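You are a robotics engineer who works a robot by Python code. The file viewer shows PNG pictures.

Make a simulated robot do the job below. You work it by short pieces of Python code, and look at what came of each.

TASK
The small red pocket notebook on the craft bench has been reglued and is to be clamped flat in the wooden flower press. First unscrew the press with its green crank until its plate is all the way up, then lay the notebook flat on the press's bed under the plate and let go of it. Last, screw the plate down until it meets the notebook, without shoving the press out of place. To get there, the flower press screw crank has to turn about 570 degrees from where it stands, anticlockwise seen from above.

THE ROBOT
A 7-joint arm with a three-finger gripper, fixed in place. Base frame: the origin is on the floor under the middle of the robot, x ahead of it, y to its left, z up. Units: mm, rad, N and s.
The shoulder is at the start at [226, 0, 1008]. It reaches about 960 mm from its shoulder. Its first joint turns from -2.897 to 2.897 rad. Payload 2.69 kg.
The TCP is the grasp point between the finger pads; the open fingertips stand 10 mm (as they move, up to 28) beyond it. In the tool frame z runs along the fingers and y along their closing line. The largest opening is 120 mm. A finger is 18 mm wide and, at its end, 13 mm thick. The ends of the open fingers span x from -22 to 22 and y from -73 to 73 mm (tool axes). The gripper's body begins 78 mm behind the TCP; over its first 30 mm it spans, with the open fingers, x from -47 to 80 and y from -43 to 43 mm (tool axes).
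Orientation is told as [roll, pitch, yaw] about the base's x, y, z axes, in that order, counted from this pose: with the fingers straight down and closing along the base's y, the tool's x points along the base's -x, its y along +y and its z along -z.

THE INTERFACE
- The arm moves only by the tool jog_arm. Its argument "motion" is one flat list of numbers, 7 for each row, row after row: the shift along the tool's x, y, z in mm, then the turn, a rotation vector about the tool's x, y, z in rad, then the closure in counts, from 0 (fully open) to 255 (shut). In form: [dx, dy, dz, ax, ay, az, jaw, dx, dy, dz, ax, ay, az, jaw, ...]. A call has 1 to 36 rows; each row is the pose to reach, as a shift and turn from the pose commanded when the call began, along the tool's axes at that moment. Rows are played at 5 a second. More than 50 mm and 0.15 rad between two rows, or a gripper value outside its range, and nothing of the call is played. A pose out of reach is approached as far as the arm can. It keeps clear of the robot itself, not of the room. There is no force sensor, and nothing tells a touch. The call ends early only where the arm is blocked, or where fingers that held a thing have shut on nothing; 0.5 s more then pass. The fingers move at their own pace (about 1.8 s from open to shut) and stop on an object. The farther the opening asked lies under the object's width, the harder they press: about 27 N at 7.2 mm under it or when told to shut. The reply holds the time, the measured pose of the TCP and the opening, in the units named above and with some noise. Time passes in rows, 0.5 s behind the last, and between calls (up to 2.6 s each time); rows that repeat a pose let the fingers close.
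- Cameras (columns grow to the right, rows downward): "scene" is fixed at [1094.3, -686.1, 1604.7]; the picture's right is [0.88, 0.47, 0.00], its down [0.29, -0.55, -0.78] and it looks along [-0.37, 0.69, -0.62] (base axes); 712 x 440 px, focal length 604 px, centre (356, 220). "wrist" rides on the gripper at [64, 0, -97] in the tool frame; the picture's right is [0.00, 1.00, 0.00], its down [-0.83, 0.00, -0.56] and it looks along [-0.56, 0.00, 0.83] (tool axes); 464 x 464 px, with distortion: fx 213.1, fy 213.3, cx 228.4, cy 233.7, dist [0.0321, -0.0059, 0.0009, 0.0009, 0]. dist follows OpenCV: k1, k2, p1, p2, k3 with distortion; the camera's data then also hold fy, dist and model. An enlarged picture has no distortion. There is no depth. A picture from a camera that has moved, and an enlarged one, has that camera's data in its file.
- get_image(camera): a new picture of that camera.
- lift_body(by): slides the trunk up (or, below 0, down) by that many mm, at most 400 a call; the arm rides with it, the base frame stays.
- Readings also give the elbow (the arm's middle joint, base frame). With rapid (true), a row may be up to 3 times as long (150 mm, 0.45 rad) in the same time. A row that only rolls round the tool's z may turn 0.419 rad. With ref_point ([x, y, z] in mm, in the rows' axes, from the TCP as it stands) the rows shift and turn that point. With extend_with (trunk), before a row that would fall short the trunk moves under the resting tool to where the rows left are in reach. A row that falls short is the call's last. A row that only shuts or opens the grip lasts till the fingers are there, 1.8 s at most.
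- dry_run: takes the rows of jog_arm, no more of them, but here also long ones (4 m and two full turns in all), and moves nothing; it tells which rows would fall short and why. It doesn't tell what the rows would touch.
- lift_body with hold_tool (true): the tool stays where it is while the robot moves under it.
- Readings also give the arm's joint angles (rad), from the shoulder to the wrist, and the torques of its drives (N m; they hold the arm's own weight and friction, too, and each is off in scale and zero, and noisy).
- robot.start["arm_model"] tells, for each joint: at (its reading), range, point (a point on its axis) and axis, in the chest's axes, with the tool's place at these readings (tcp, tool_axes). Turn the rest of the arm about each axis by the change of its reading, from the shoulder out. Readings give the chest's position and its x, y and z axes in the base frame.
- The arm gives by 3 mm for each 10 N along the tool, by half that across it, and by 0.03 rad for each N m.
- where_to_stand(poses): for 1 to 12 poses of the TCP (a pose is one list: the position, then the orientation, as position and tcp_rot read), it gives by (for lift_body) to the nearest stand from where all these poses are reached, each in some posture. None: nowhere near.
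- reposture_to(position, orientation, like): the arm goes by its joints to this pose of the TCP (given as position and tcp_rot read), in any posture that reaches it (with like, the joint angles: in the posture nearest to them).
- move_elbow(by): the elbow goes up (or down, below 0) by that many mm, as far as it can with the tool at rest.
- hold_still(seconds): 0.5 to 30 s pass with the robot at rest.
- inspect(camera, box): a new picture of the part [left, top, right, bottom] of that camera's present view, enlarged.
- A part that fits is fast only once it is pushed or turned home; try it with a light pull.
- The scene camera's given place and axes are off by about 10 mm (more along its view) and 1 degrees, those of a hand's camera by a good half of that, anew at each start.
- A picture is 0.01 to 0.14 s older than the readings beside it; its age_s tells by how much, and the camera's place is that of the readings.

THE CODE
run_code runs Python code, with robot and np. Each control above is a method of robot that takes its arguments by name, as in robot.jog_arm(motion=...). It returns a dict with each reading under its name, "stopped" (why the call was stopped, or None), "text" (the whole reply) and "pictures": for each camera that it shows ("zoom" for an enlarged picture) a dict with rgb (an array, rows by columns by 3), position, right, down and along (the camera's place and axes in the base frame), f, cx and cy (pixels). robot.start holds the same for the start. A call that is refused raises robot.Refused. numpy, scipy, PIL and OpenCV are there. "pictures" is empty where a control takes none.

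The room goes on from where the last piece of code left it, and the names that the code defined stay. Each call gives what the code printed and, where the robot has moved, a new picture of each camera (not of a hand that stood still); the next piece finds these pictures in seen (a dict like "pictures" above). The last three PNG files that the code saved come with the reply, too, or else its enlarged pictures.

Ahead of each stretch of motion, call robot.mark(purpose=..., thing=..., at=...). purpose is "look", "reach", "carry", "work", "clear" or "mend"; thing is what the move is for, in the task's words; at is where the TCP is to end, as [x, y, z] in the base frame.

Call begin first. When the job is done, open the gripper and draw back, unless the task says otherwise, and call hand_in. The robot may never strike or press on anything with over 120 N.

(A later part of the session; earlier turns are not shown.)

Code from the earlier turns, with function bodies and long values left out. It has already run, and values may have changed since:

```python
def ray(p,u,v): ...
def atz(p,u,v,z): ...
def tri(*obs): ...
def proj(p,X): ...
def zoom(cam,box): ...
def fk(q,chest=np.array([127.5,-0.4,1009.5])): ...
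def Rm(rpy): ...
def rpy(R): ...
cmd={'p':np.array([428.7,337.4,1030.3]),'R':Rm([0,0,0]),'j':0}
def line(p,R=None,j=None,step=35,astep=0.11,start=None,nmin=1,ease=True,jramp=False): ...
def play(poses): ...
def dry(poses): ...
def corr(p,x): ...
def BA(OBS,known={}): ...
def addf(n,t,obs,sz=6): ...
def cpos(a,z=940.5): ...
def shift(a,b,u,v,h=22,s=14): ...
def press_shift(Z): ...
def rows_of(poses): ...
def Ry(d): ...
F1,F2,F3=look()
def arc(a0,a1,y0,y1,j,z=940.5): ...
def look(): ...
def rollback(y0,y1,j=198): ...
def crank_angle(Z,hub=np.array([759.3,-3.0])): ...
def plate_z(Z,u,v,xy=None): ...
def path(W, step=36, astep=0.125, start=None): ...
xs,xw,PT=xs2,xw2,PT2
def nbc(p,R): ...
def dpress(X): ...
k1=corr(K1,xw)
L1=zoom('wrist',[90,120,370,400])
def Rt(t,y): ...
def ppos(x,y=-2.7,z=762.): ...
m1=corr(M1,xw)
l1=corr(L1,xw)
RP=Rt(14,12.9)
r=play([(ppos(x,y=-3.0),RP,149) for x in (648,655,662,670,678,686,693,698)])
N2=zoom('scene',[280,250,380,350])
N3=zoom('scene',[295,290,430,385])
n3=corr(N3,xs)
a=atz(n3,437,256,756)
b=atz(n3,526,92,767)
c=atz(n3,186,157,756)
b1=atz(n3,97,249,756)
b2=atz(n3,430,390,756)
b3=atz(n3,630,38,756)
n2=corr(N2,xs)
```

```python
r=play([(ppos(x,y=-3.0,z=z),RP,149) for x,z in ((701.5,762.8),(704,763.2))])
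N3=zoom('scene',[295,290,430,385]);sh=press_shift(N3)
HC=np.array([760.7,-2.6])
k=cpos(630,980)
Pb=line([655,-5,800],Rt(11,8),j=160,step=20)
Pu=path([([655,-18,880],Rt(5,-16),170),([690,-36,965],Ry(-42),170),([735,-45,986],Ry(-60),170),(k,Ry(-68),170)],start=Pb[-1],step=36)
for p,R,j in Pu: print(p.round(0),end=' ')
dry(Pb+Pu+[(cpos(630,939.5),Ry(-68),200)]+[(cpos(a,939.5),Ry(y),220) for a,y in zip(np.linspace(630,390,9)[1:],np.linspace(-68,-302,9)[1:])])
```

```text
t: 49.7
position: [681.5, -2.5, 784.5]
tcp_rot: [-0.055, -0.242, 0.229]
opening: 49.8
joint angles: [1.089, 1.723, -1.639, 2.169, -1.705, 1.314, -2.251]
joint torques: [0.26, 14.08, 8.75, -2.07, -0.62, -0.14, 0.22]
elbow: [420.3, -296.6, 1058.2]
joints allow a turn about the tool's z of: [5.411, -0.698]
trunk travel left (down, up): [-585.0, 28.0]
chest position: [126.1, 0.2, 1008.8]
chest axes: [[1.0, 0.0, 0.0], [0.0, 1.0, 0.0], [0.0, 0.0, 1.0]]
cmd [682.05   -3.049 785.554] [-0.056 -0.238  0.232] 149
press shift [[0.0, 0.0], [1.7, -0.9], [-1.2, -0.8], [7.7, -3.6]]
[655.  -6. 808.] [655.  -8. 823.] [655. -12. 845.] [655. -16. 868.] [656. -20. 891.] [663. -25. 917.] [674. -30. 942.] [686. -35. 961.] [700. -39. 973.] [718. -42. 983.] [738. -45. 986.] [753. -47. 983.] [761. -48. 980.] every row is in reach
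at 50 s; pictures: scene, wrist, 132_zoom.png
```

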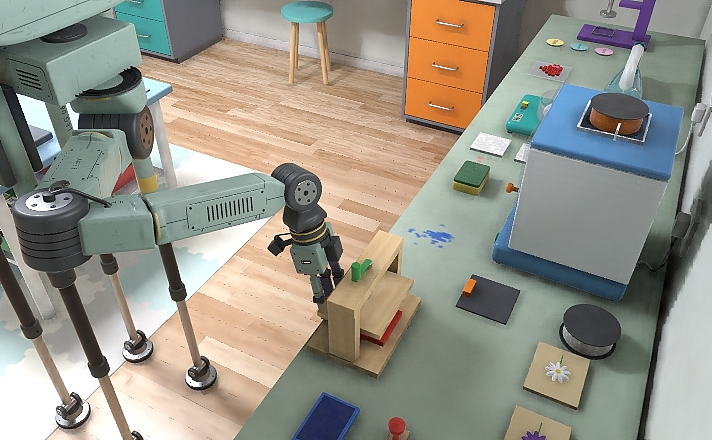

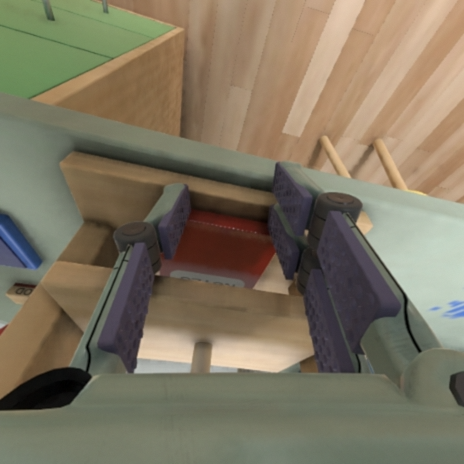

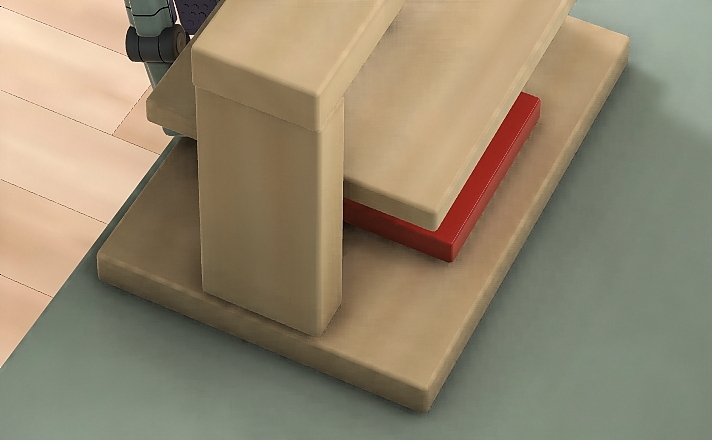

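```python
n3=corr(N3,xs);print(atz(n3,450,262,756),atz(n3,540,98,767))
robot.mark(purpose='clear',thing='red pocket notebook',at=list(map(float,Pb[-1][0])))
r=play(Pb)
robot.mark(purpose='reach',thing='green crank of the flower press',at=list(map(float,cpos(630,939.5))))
r=play(Pu)
O1=zoom('wrist',[140,85,320,265]);O2=zoom('scene',[325,215,410,300])
print(proj(corr(O1,xw),[*cpos(630)[:2],931.6]))
```

```text
[813.743 -43.268 756.   ] [813.611  39.551 767.   ]
t: 50.7
position: [654.4, -4.8, 799.0]
tcp_rot: [-0.03, -0.187, 0.142]
opening: 44.3
joint angles: [1.121, 1.747, -1.595, 2.22, -1.621, 1.361, -2.164]
joint torques: [-0.13, 14.5, 9.22, -2.41, -0.27, -0.02, 0.2]
elbow: [408.2, -302.6, 1071.2]
joints allow a turn about the tool's z of: [5.236, -0.698]
trunk travel left (down, up): [-585.0, 28.0]
chest position: [126.1, 0.2, 1008.8]
chest axes: [[1.0, 0.0, -0.0001], [0.0, 1.0, -0.0001], [0.0001, 0.0001, 1.0]]
cmd [655.  -5. 800.] [-0.027 -0.19   0.142] 160
t: 53.8
position: [760.7, -45.6, 979.8]
tcp_rot: [0.002, -0.002, -1.19]
opening: 39.7
joint angles: [0.897, 1.972, -1.45, 1.499, -1.176, 1.71, -1.299]
joint torques: [0.64, 17.85, 9.13, -3.78, 0.11, 0.13, 0.15]
elbow: [458.6, -237.2, 1152.6]
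joints allow a turn about the tool's z of: [4.363, -1.745]
trunk travel left (down, up): [-585.0, 28.0]
chest position: [125.4, -0.5, 1007.3]
chest axes: [[1.0, 0.0, 0.0], [0.0, 1.0, -0.0002], [0.0, 0.0002, 1.0]]
cmd [760.7 -47.6 980. ] [ 0.     0.    -1.187] 170
[[233.43  259.037]]
at 54 s; pictures: scene, wrist, 137_zoom.png, 138_zoom.png
```

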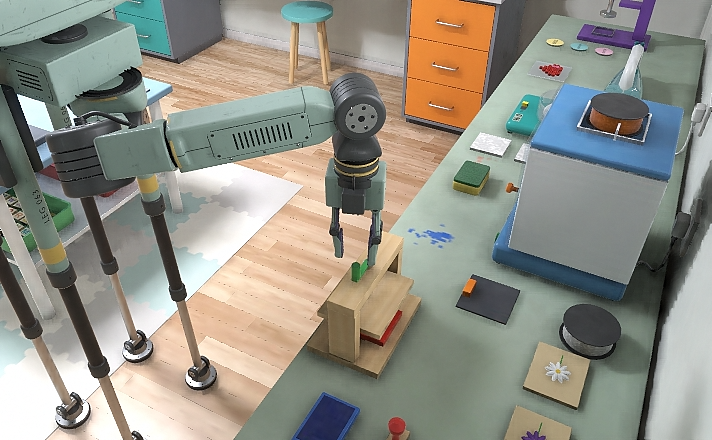

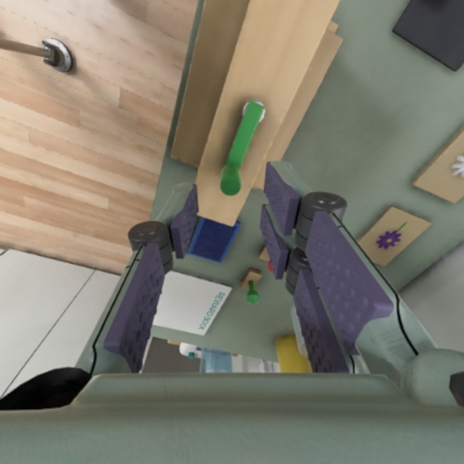

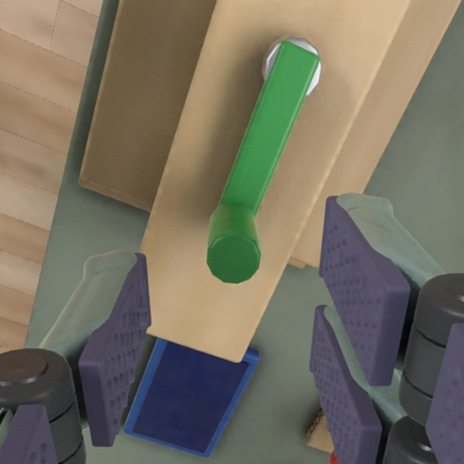

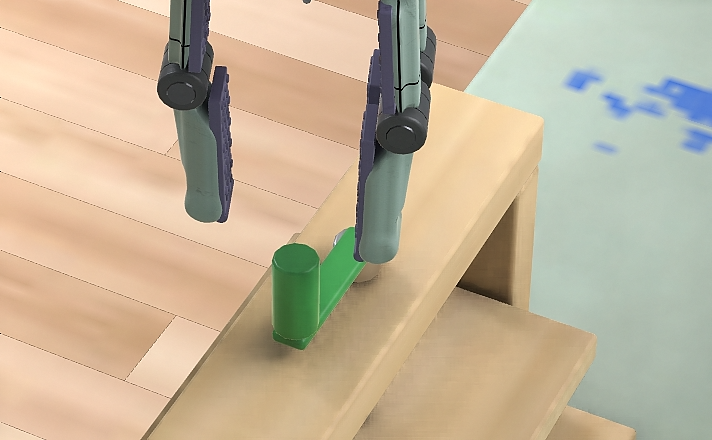

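```python
ZK=939.5
r=play(line(cpos(630,ZK),j=205,step=16))
robot.mark(purpose='work',thing='green crank of the flower press',at=list(map(float,cpos(390,ZK))))
r=play(arc(630,390,-68,-302,220,ZK))
G1,G2,G3=look();press_shift(G3)
```

```text
t: 55.0
position: [759.4, -47.2, 937.4]
tcp_rot: [-0.002, -0.003, -1.191]
opening: 23.5
joint angles: [0.913, 1.922, -1.489, 1.562, -1.22, 1.653, -1.276]
joint torques: [-0.53, 18.12, 8.84, -3.7, 0.05, 0.0, 0.2]
elbow: [459.0, -243.5, 1132.3]
joints allow a turn about the tool's z of: [4.363, -1.745]
trunk travel left (down, up): [-585.0, 28.0]
chest position: [125.4, -0.6, 1007.3]
chest axes: [[1.0, 0.0, 0.0], [0.0, 1.0, 0.0], [0.0, 0.0, 1.0]]
cmd [760.7 -47.6 939.5] [ 0.     0.    -1.187] 205
t: 61.0
position: [800.3, 19.3, 939.2]
tcp_rot: [0.001, 0.002, 1.012]
opening: 16.4
joint angles: [0.691, 2.012, -1.656, 1.391, -1.124, 1.574, 2.812]
joint torques: [0.34, 19.98, 8.25, -3.94, -0.1, 0.13, 0.23]
elbow: [501.0, -182.6, 1158.7]
joints allow a turn about the tool's z of: [0.175, -5.76]
trunk travel left (down, up): [-585.0, 28.0]
chest position: [126.1, -0.2, 1008.1]
chest axes: [[1.0, 0.0, 0.0], [0.0, 1.0, 0.0], [0.0, 0.0, 1.0]]
cmd [799.671  19.9   939.5  ] [0.    0.    1.012] 220
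press shift [[0.0, 0.0], [1.7, -0.9], [-1.2, -0.8], [1.7, -1.7]]
at 61 s; pictures: scene, wrist, 142_zoom.png, 143_zoom.png, 144_zoom.png
```

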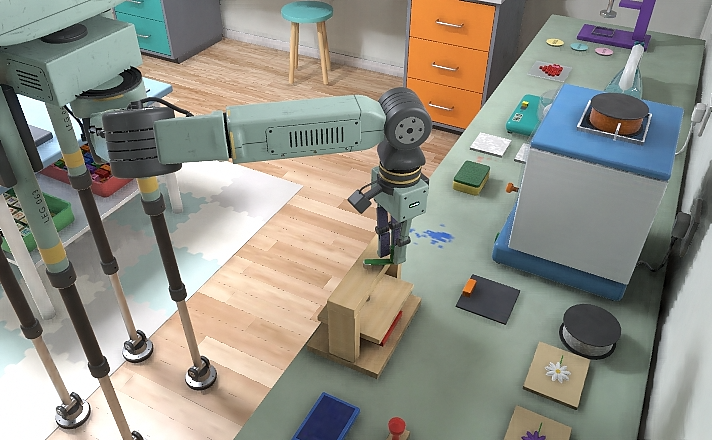

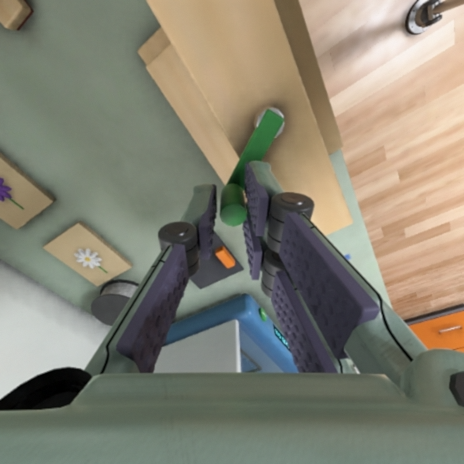

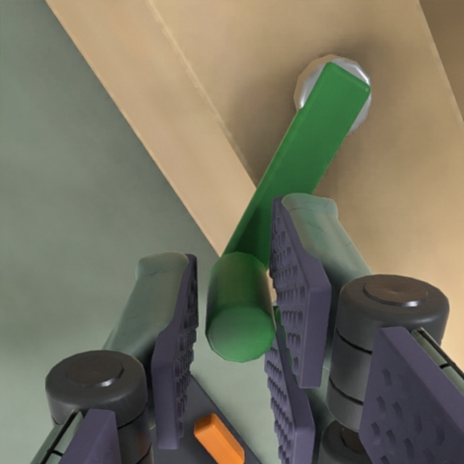

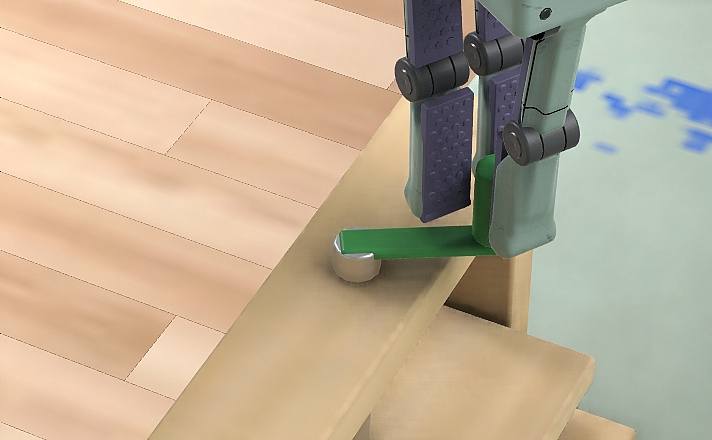

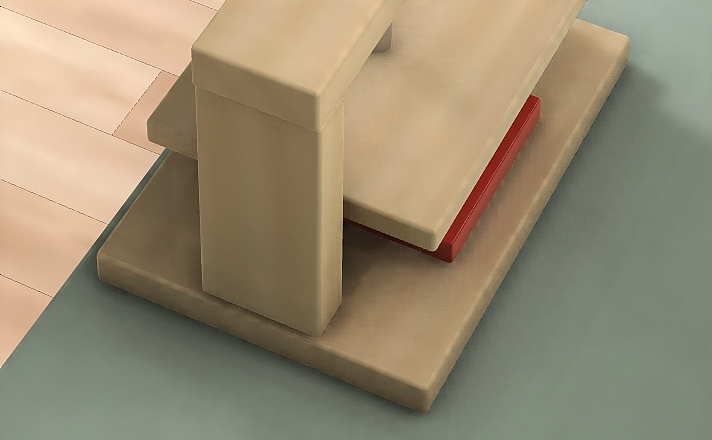

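```python
robot.mark(purpose='work',thing='green crank of the flower press',at=list(map(float,cpos(30,ZK))))
P=rollback(-302,24)+arc(390,30,24,-302,220,ZK);print(len(P))
r=play(P[:18])
if r['stopped'] is None and np.linalg.norm(np.array(r['position'])-cmd['p'])<4:
    r=play(P[18:])
G1,G2,G3=look();press_shift(G3)
```

```text
54
t: 65.1
position: [805.6, -0.8, 938.7]
tcp_rot: [-0.003, -0.004, -0.017]
opening: 16.4
joint angles: [0.705, 1.792, -1.396, 1.368, -1.388, 1.782, -2.419]
joint torques: [-0.6, 20.97, 8.77, -2.65, -0.01, 0.1, 0.22]
elbow: [515.4, -199.2, 1094.2]
joints allow a turn about the tool's z of: [5.585, -0.524]
trunk travel left (down, up): [-585.0, 28.0]
chest position: [126.1, -0.2, 1007.9]
chest axes: [[1.0, 0.0, 0.0], [0.0, 1.0, 0.0], [0.0, 0.0, 1.0]]
cmd [805.664  -0.788 939.5  ] [ 0.     0.    -0.019] 220
t: 72.7
position: [799.6, 20.7, 941.0]
tcp_rot: [0.004, 0.002, 1.008]
opening: 16.4
joint angles: [0.691, 1.979, -1.614, 1.388, -1.162, 1.609, 2.827]
joint torques: [0.19, 20.49, 9.1, -3.79, -0.01, 0.08, 0.2]
elbow: [502.9, -185.5, 1148.7]
joints allow a turn about the tool's z of: [0.175, -5.76]
trunk travel left (down, up): [-585.0, 28.0]
chest position: [126.1, 0.1, 1009.4]
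chest axes: [[1.0, 0.0, -0.0001], [0.0, 1.0, -0.0001], [0.0001, 0.0001, 1.0]]
cmd [799.671  19.9   939.5  ] [0.    0.    1.012] 220
press shift [[0.0, 0.0], [1.7, -0.9], [-1.2, -0.8], [1.8, -1.9]]
at 73 s; pictures: scene, wrist, 148_zoom.png, 149_zoom.png, 150_zoom.png
```

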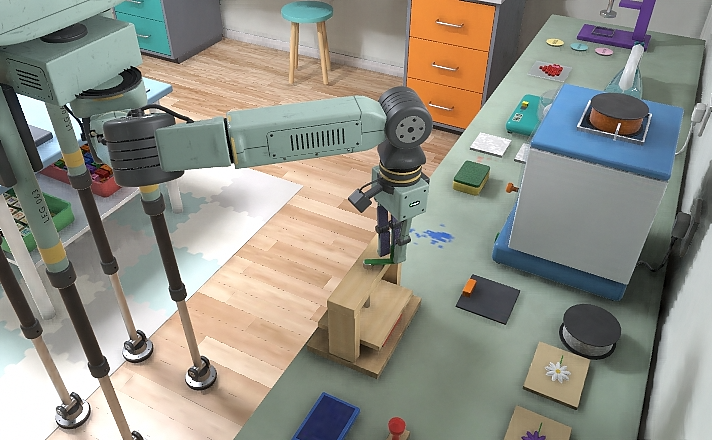

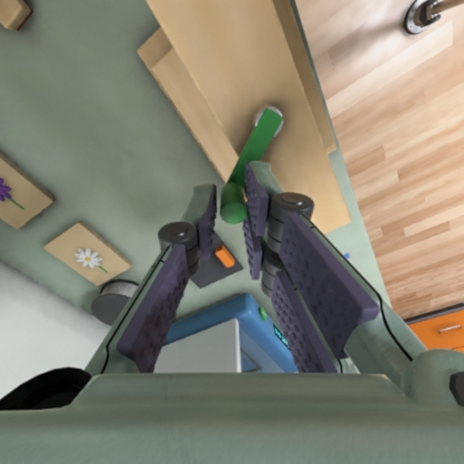

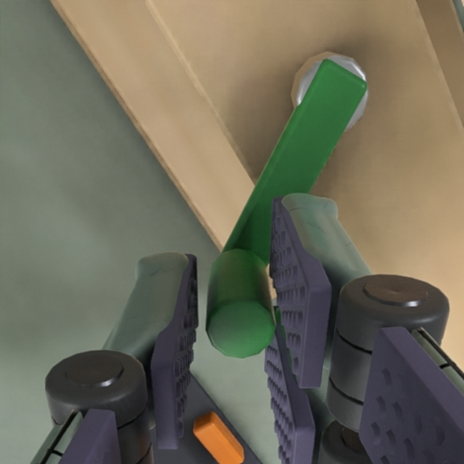

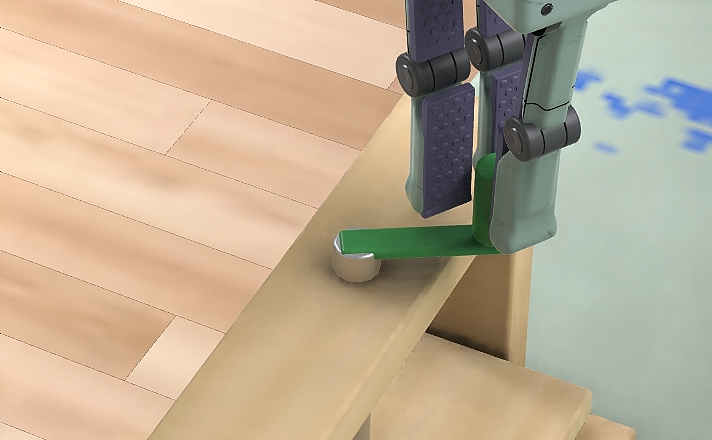

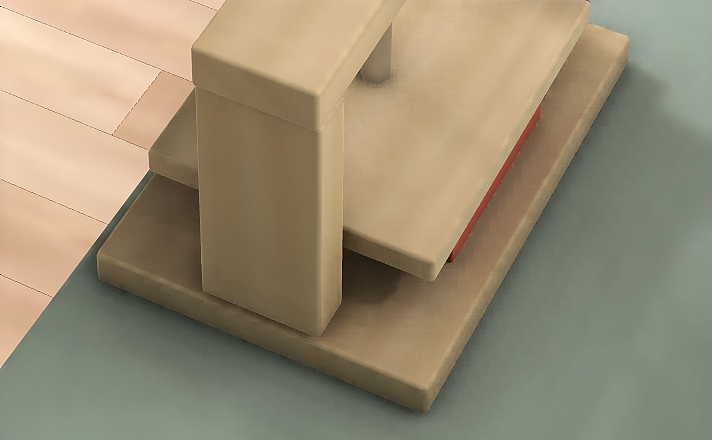

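```python
Q1=zoom('scene',[352,332,402,382]);Q2=zoom('scene',[298,312,343,357]);Q3=zoom('scene',[388,275,428,315])
```

```text
at 73 s; pictures: 152_zoom.png, 153_zoom.png, 154_zoom.png
```

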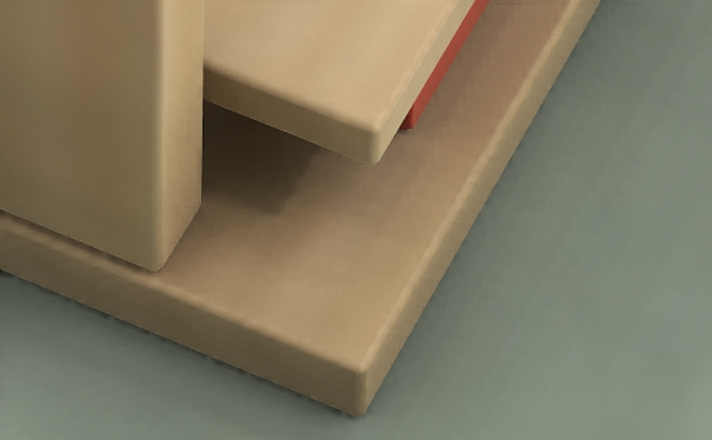

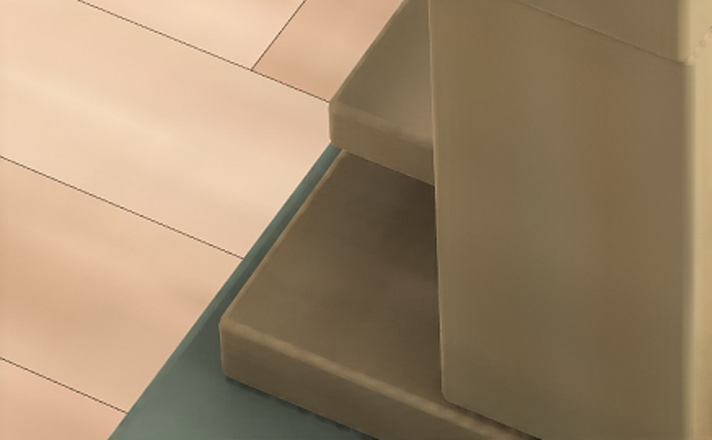

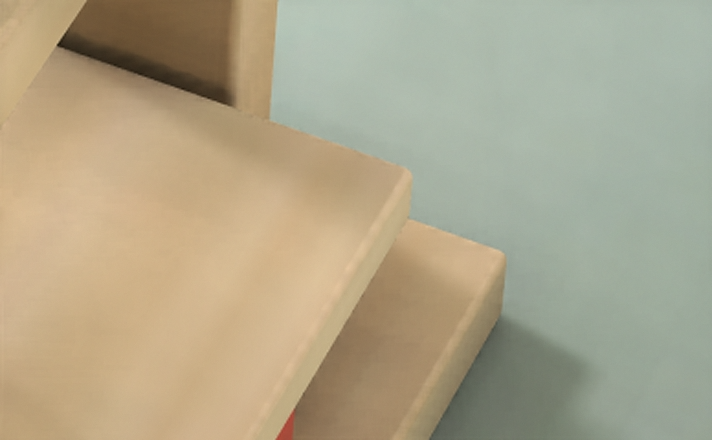

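```python
q1,q2,q3=[corr(q,xs) for q in(Q1,Q2,Q3)]
bc=(atz(q2,218,322,756)+atz(q3,508,254,756))/2;print('bed centre',bc)
zs=np.arange(785,805,.1);e=[np.linalg.norm(((atz(q2,328,105,z)+atz(q3,414,170,z))/2-bc)[:2]) for z in zs];zt=zs[np.argmin(e)];print('plate top',zt,min(e))
c=atz(q1,376,131,zt);print('plate bottom',plate_z(Q1,374,166,c[:2]))
c=atz(q1,365,372,756);print('bed bottom',plate_z(Q1,362,418,c[:2]))
c=atz(n3,450,263,756);print('nb top',plate_z(N3,452,243,c[:2]))
```

```text
bed centre [761.407  -2.554 756.   ]
plate top 794.2000000000021 0.040507715952463795
plate bottom [821.013 -75.691 783.875]
bed bottom [ 831.734 -100.324  741.727]
nb top [814.261 -43.57  767.622]
at 73 s; pictures: none, as the robot has not moved
```

```python
robot.mark(purpose='work',thing='green crank of the flower press',at=list(map(float,cpos(-270,ZK))))
r=play(rollback(-302,24))
if r['stopped'] is None and np.linalg.norm(np.array(r['position'])-cmd['p'])<4:
    r=play(arc(30,-272,24,-266,220,ZK))
G1,G2,G3=look();press_shift(G3)
```

```text
t: 76.2
position: [799.1, 20.6, 939.8]
tcp_rot: [0.003, 0.001, 0.422]
opening: 26.6
joint angles: [0.675, 1.763, -1.358, 1.389, -1.412, 1.812, -2.81]
joint torques: [-1.25, 21.2, 8.95, -2.44, -0.02, 0.18, 0.19]
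elbow: [520.4, -192.9, 1084.2]
joints allow a turn about the tool's z of: [5.934, -0.175]
trunk travel left (down, up): [-585.0, 28.0]
chest position: [126.8, -0.9, 1007.9]
chest axes: [[1.0, 0.0, 0.0], [0.0, 1.0, 0.0], [0.0, 0.0, 1.0]]
cmd [799.671  19.9   939.5  ] [0.    0.    0.419] 198
t: 83.5
position: [762.7, 44.0, 939.0]
tcp_rot: [0.001, -0.004, 1.64]
opening: 16.3
joint angles: [0.742, 1.963, -1.538, 1.548, -1.175, 1.609, 2.323]
joint torques: [0.44, 18.29, 9.05, -3.51, -0.13, 0.0, 0.16]
elbow: [494.1, -200.9, 1147.1]
joints allow a turn about the tool's z of: [0.698, -5.411]
trunk travel left (down, up): [-585.0, 28.0]
chest position: [126.8, -0.9, 1008.0]
chest axes: [[1.0, 0.0, 0.0], [0.0, 1.0, 0.0], [0.0, 0.0, 1.0]]
cmd [762.27   42.373 939.5  ] [0.    0.    1.641] 220
press shift [[0.0, 0.0], [1.7, -0.9], [-1.1, -0.7], [1.8, -1.9]]
at 84 s; pictures: scene, wrist, 157_zoom.png, 158_zoom.png, 159_zoom.png
```

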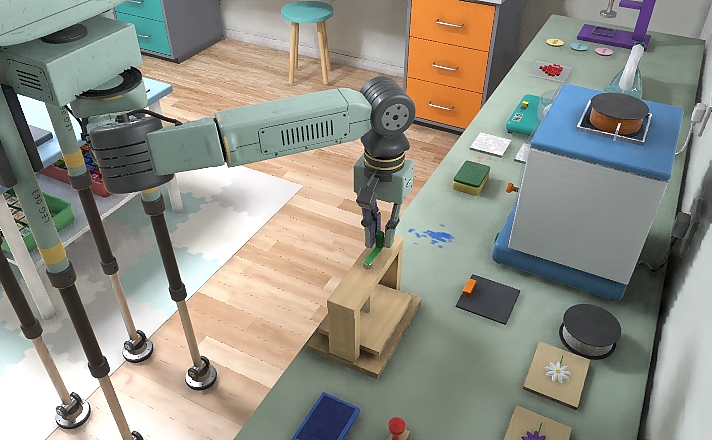

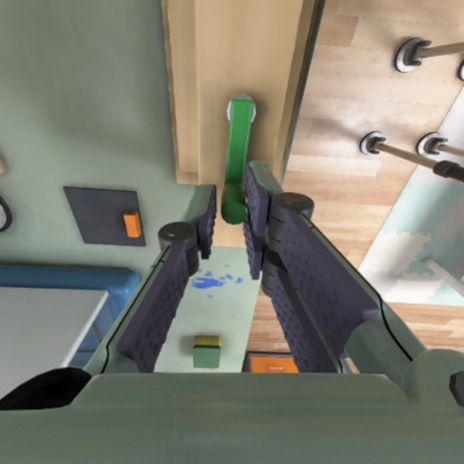

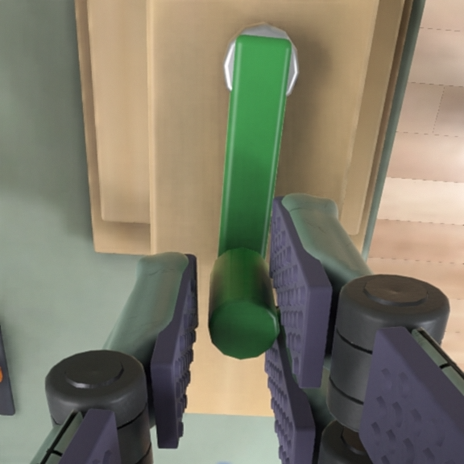

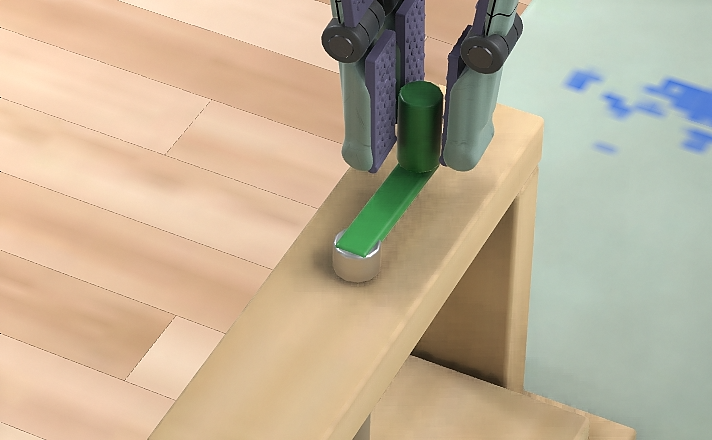

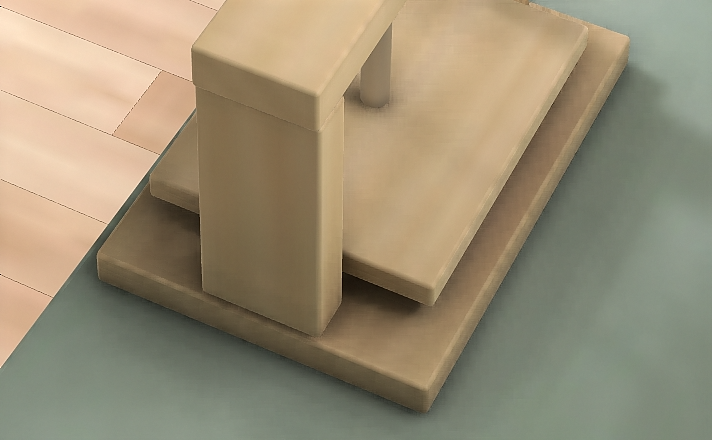

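```python
import io,contextlib
a_now,y_now=-272,-266
def feel(n,da=9,dy=6.6):
    global a_now,y_now,G3,r
    for i in range(n):
        Gp=G3
        y1=max(y_now-dy,-306)
        with contextlib.redirect_stdout(io.StringIO()):
            r=play([(cpos(a_now-da*s,ZK),Ry(y_now+(y1-y_now)*s),220) for s in(0.5,1)])
        a_now-=da;y_now=y1
        G3=zoom('scene',[295,290,430,385]);t=r['joint torques'];load=np.hypot(t[4]+0.07,t[5]-0.06)
        mv=max(np.linalg.norm(shift(Gp,G3,*q)) for q in[(97,249),(430,390),(630,38)])
        print(a_now,y_now,'load',round(load,2),'open',r['opening'],'press px',mv,'plate',shift(Gp,G3,433,297),'err',(np.array(r['position'])-cmd['p']).round(1),r['joint angles'][6],r['stopped'])
        if load>0.55 or r['opening']>17.3 or mv>0.9 or r['stopped']: break
robot.mark(purpose='work',thing='green crank of the flower press',at=list(map(float,cpos(-315,ZK))))
feel(6)
G1,G2,G3=look();press_shift(G3)
```

```text
-281 -272.6 load 0.17 open 16.8 press px 0.0 plate [0.  0.6] err [ 0.6  0.4 -0.9] 2.426 None
-290 -279.20000000000005 load 1.56 open 17.8 press px 2.952964612046682 plate [0.4 1.2] err [-1.2  1.3 -0.1] 2.513 None
press shift [[0.0, 0.7], [1.9, -1.1], [0.4, -1.1], [1.9, -1.9]]
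at 85 s; pictures: scene, wrist, 165_zoom.png, 166_zoom.png, 167_zoom.png
```

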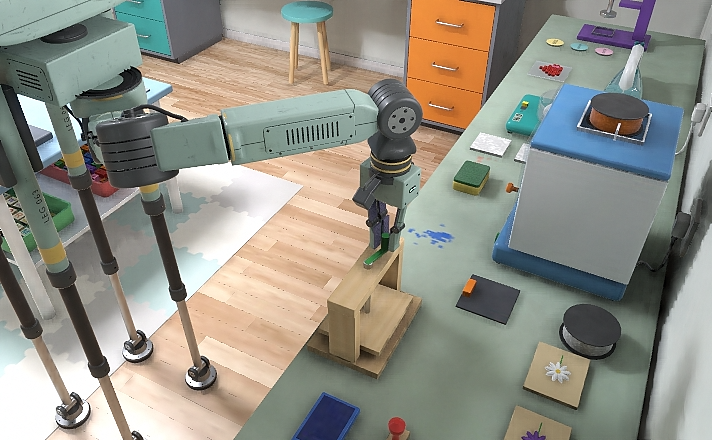

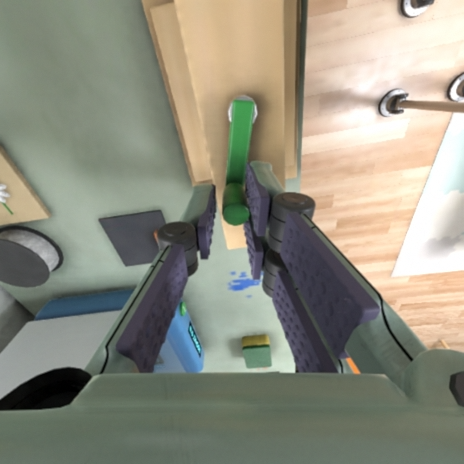

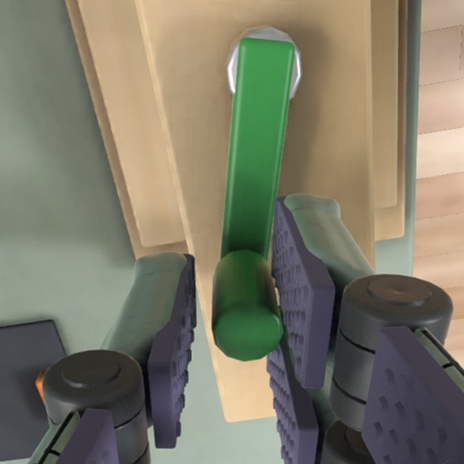

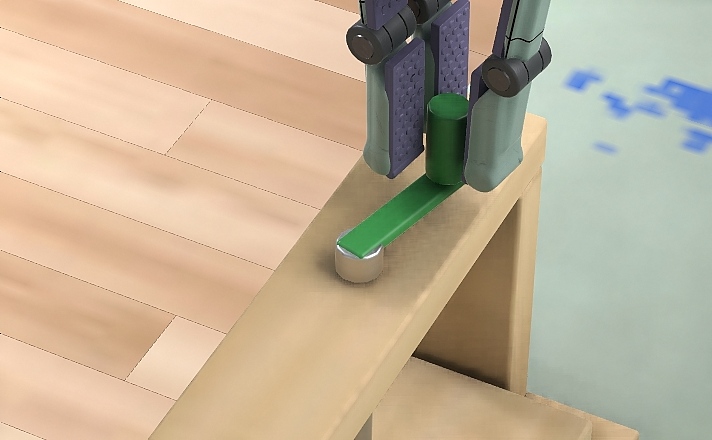

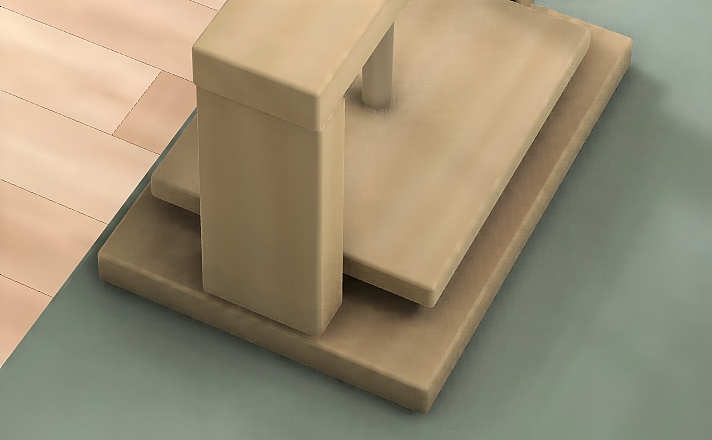

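```python
Gc=G3;Gc2=G2
p0=cmd['p'].copy()
P1=[(p0+[-2,1,3],cmd['R'],140),(p0+[-3,1,15],cmd['R'],140),(p0+[-3,1,36],cmd['R'],100),(p0+[-10,0,60],cmd['R'],0)]
P2=[(np.array(p,float),cmd['R'],0) for p in [(745,33,1016),(715,24,1026),(680,13,1030),(648,3,1030),(624,-5,1030),(612,-8,1030)]]
robot.mark(purpose='clear',thing='green crank of the flower press',at=[612.,-8.,1030.])
r=play(P1+P2)
T1=zoom('scene',[290,215,450,385]);T2=zoom('wrist',[0,0,230,230]);T3=zoom('scene',[295,290,430,385]);press_shift(T3);print('plate since release',shift(Gc,T3,433,297))
```

```text
t: 87.6
position: [611.8, -8.6, 1029.7]
tcp_rot: [-0.008, -0.004, 1.406]
opening: 120.0
joint angles: [1.164, 2.046, -1.154, 1.95, -0.974, 1.731, 2.674]
joint torques: [-0.75, 12.89, 7.26, -5.2, 0.11, 0.13, 0.22]
elbow: [376.7, -272.4, 1185.1]
joints allow a turn about the tool's z of: [0.349, -5.76]
trunk travel left (down, up): [-585.0, 28.0]
chest position: [125.1, 0.6, 1008.8]
chest axes: [[1.0, 0.0, 0.0001], [0.0, 1.0, 0.0001], [-0.0001, -0.0001, 1.0]]
cmd [ 612.   -8. 1030.] [0.   0.   1.41] 0
press shift [[-0.0, 0.8], [1.9, -1.1], [0.4, -1.1], [1.9, -1.8]]
plate since release [ 0.  -0.2]
at 88 s; pictures: scene, wrist, 170_zoom.png, 171_zoom.png, 172_zoom.png
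```

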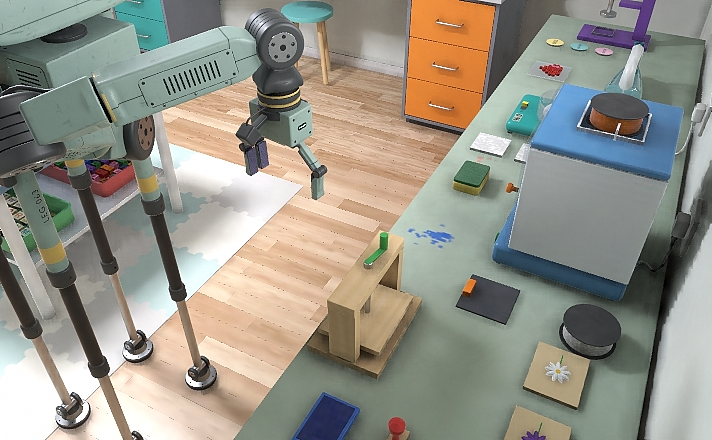

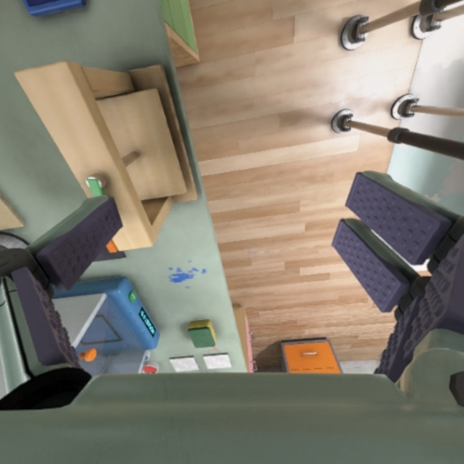

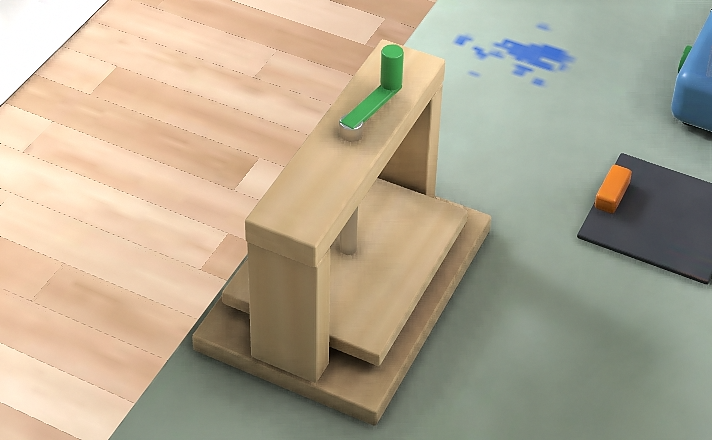

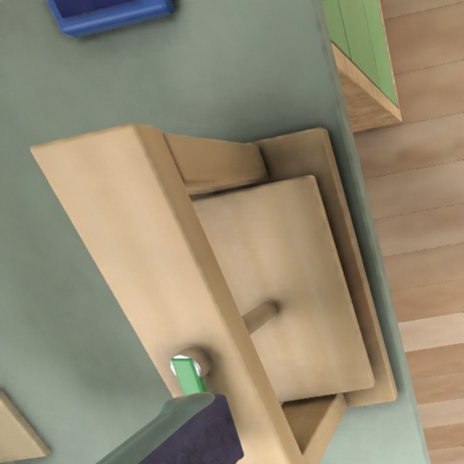

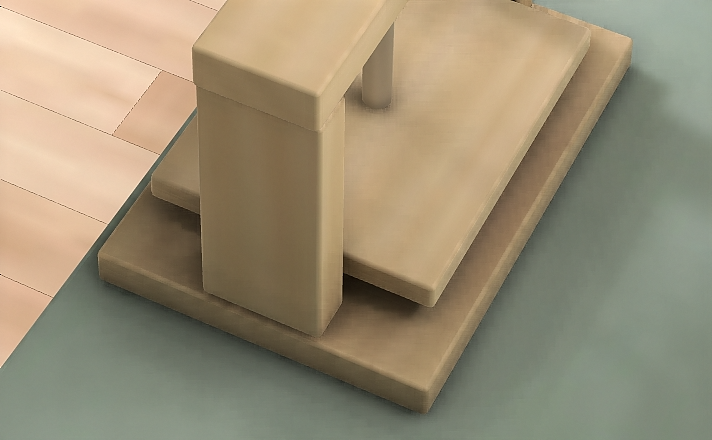

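```python
T4=zoom('scene',[325,215,410,300]);hb=np.array([761.3,-2.8])
print('crank at stall',crank_angle(Gc2,hb),'now',crank_angle(T4,hb))
print('plate bottom',plate_z(T3,433,308,np.array([821.2,-75.9])))
```

```text
crank at stall 72.0 now 76.0
plate bottom [821.671 -75.697 769.415]
at 88 s; pictures: 174_zoom.png
```

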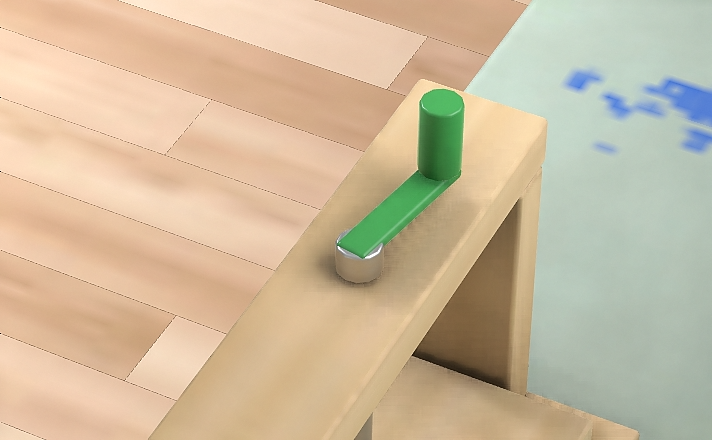

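Request:
hand_in()

```text
Handed in.
```

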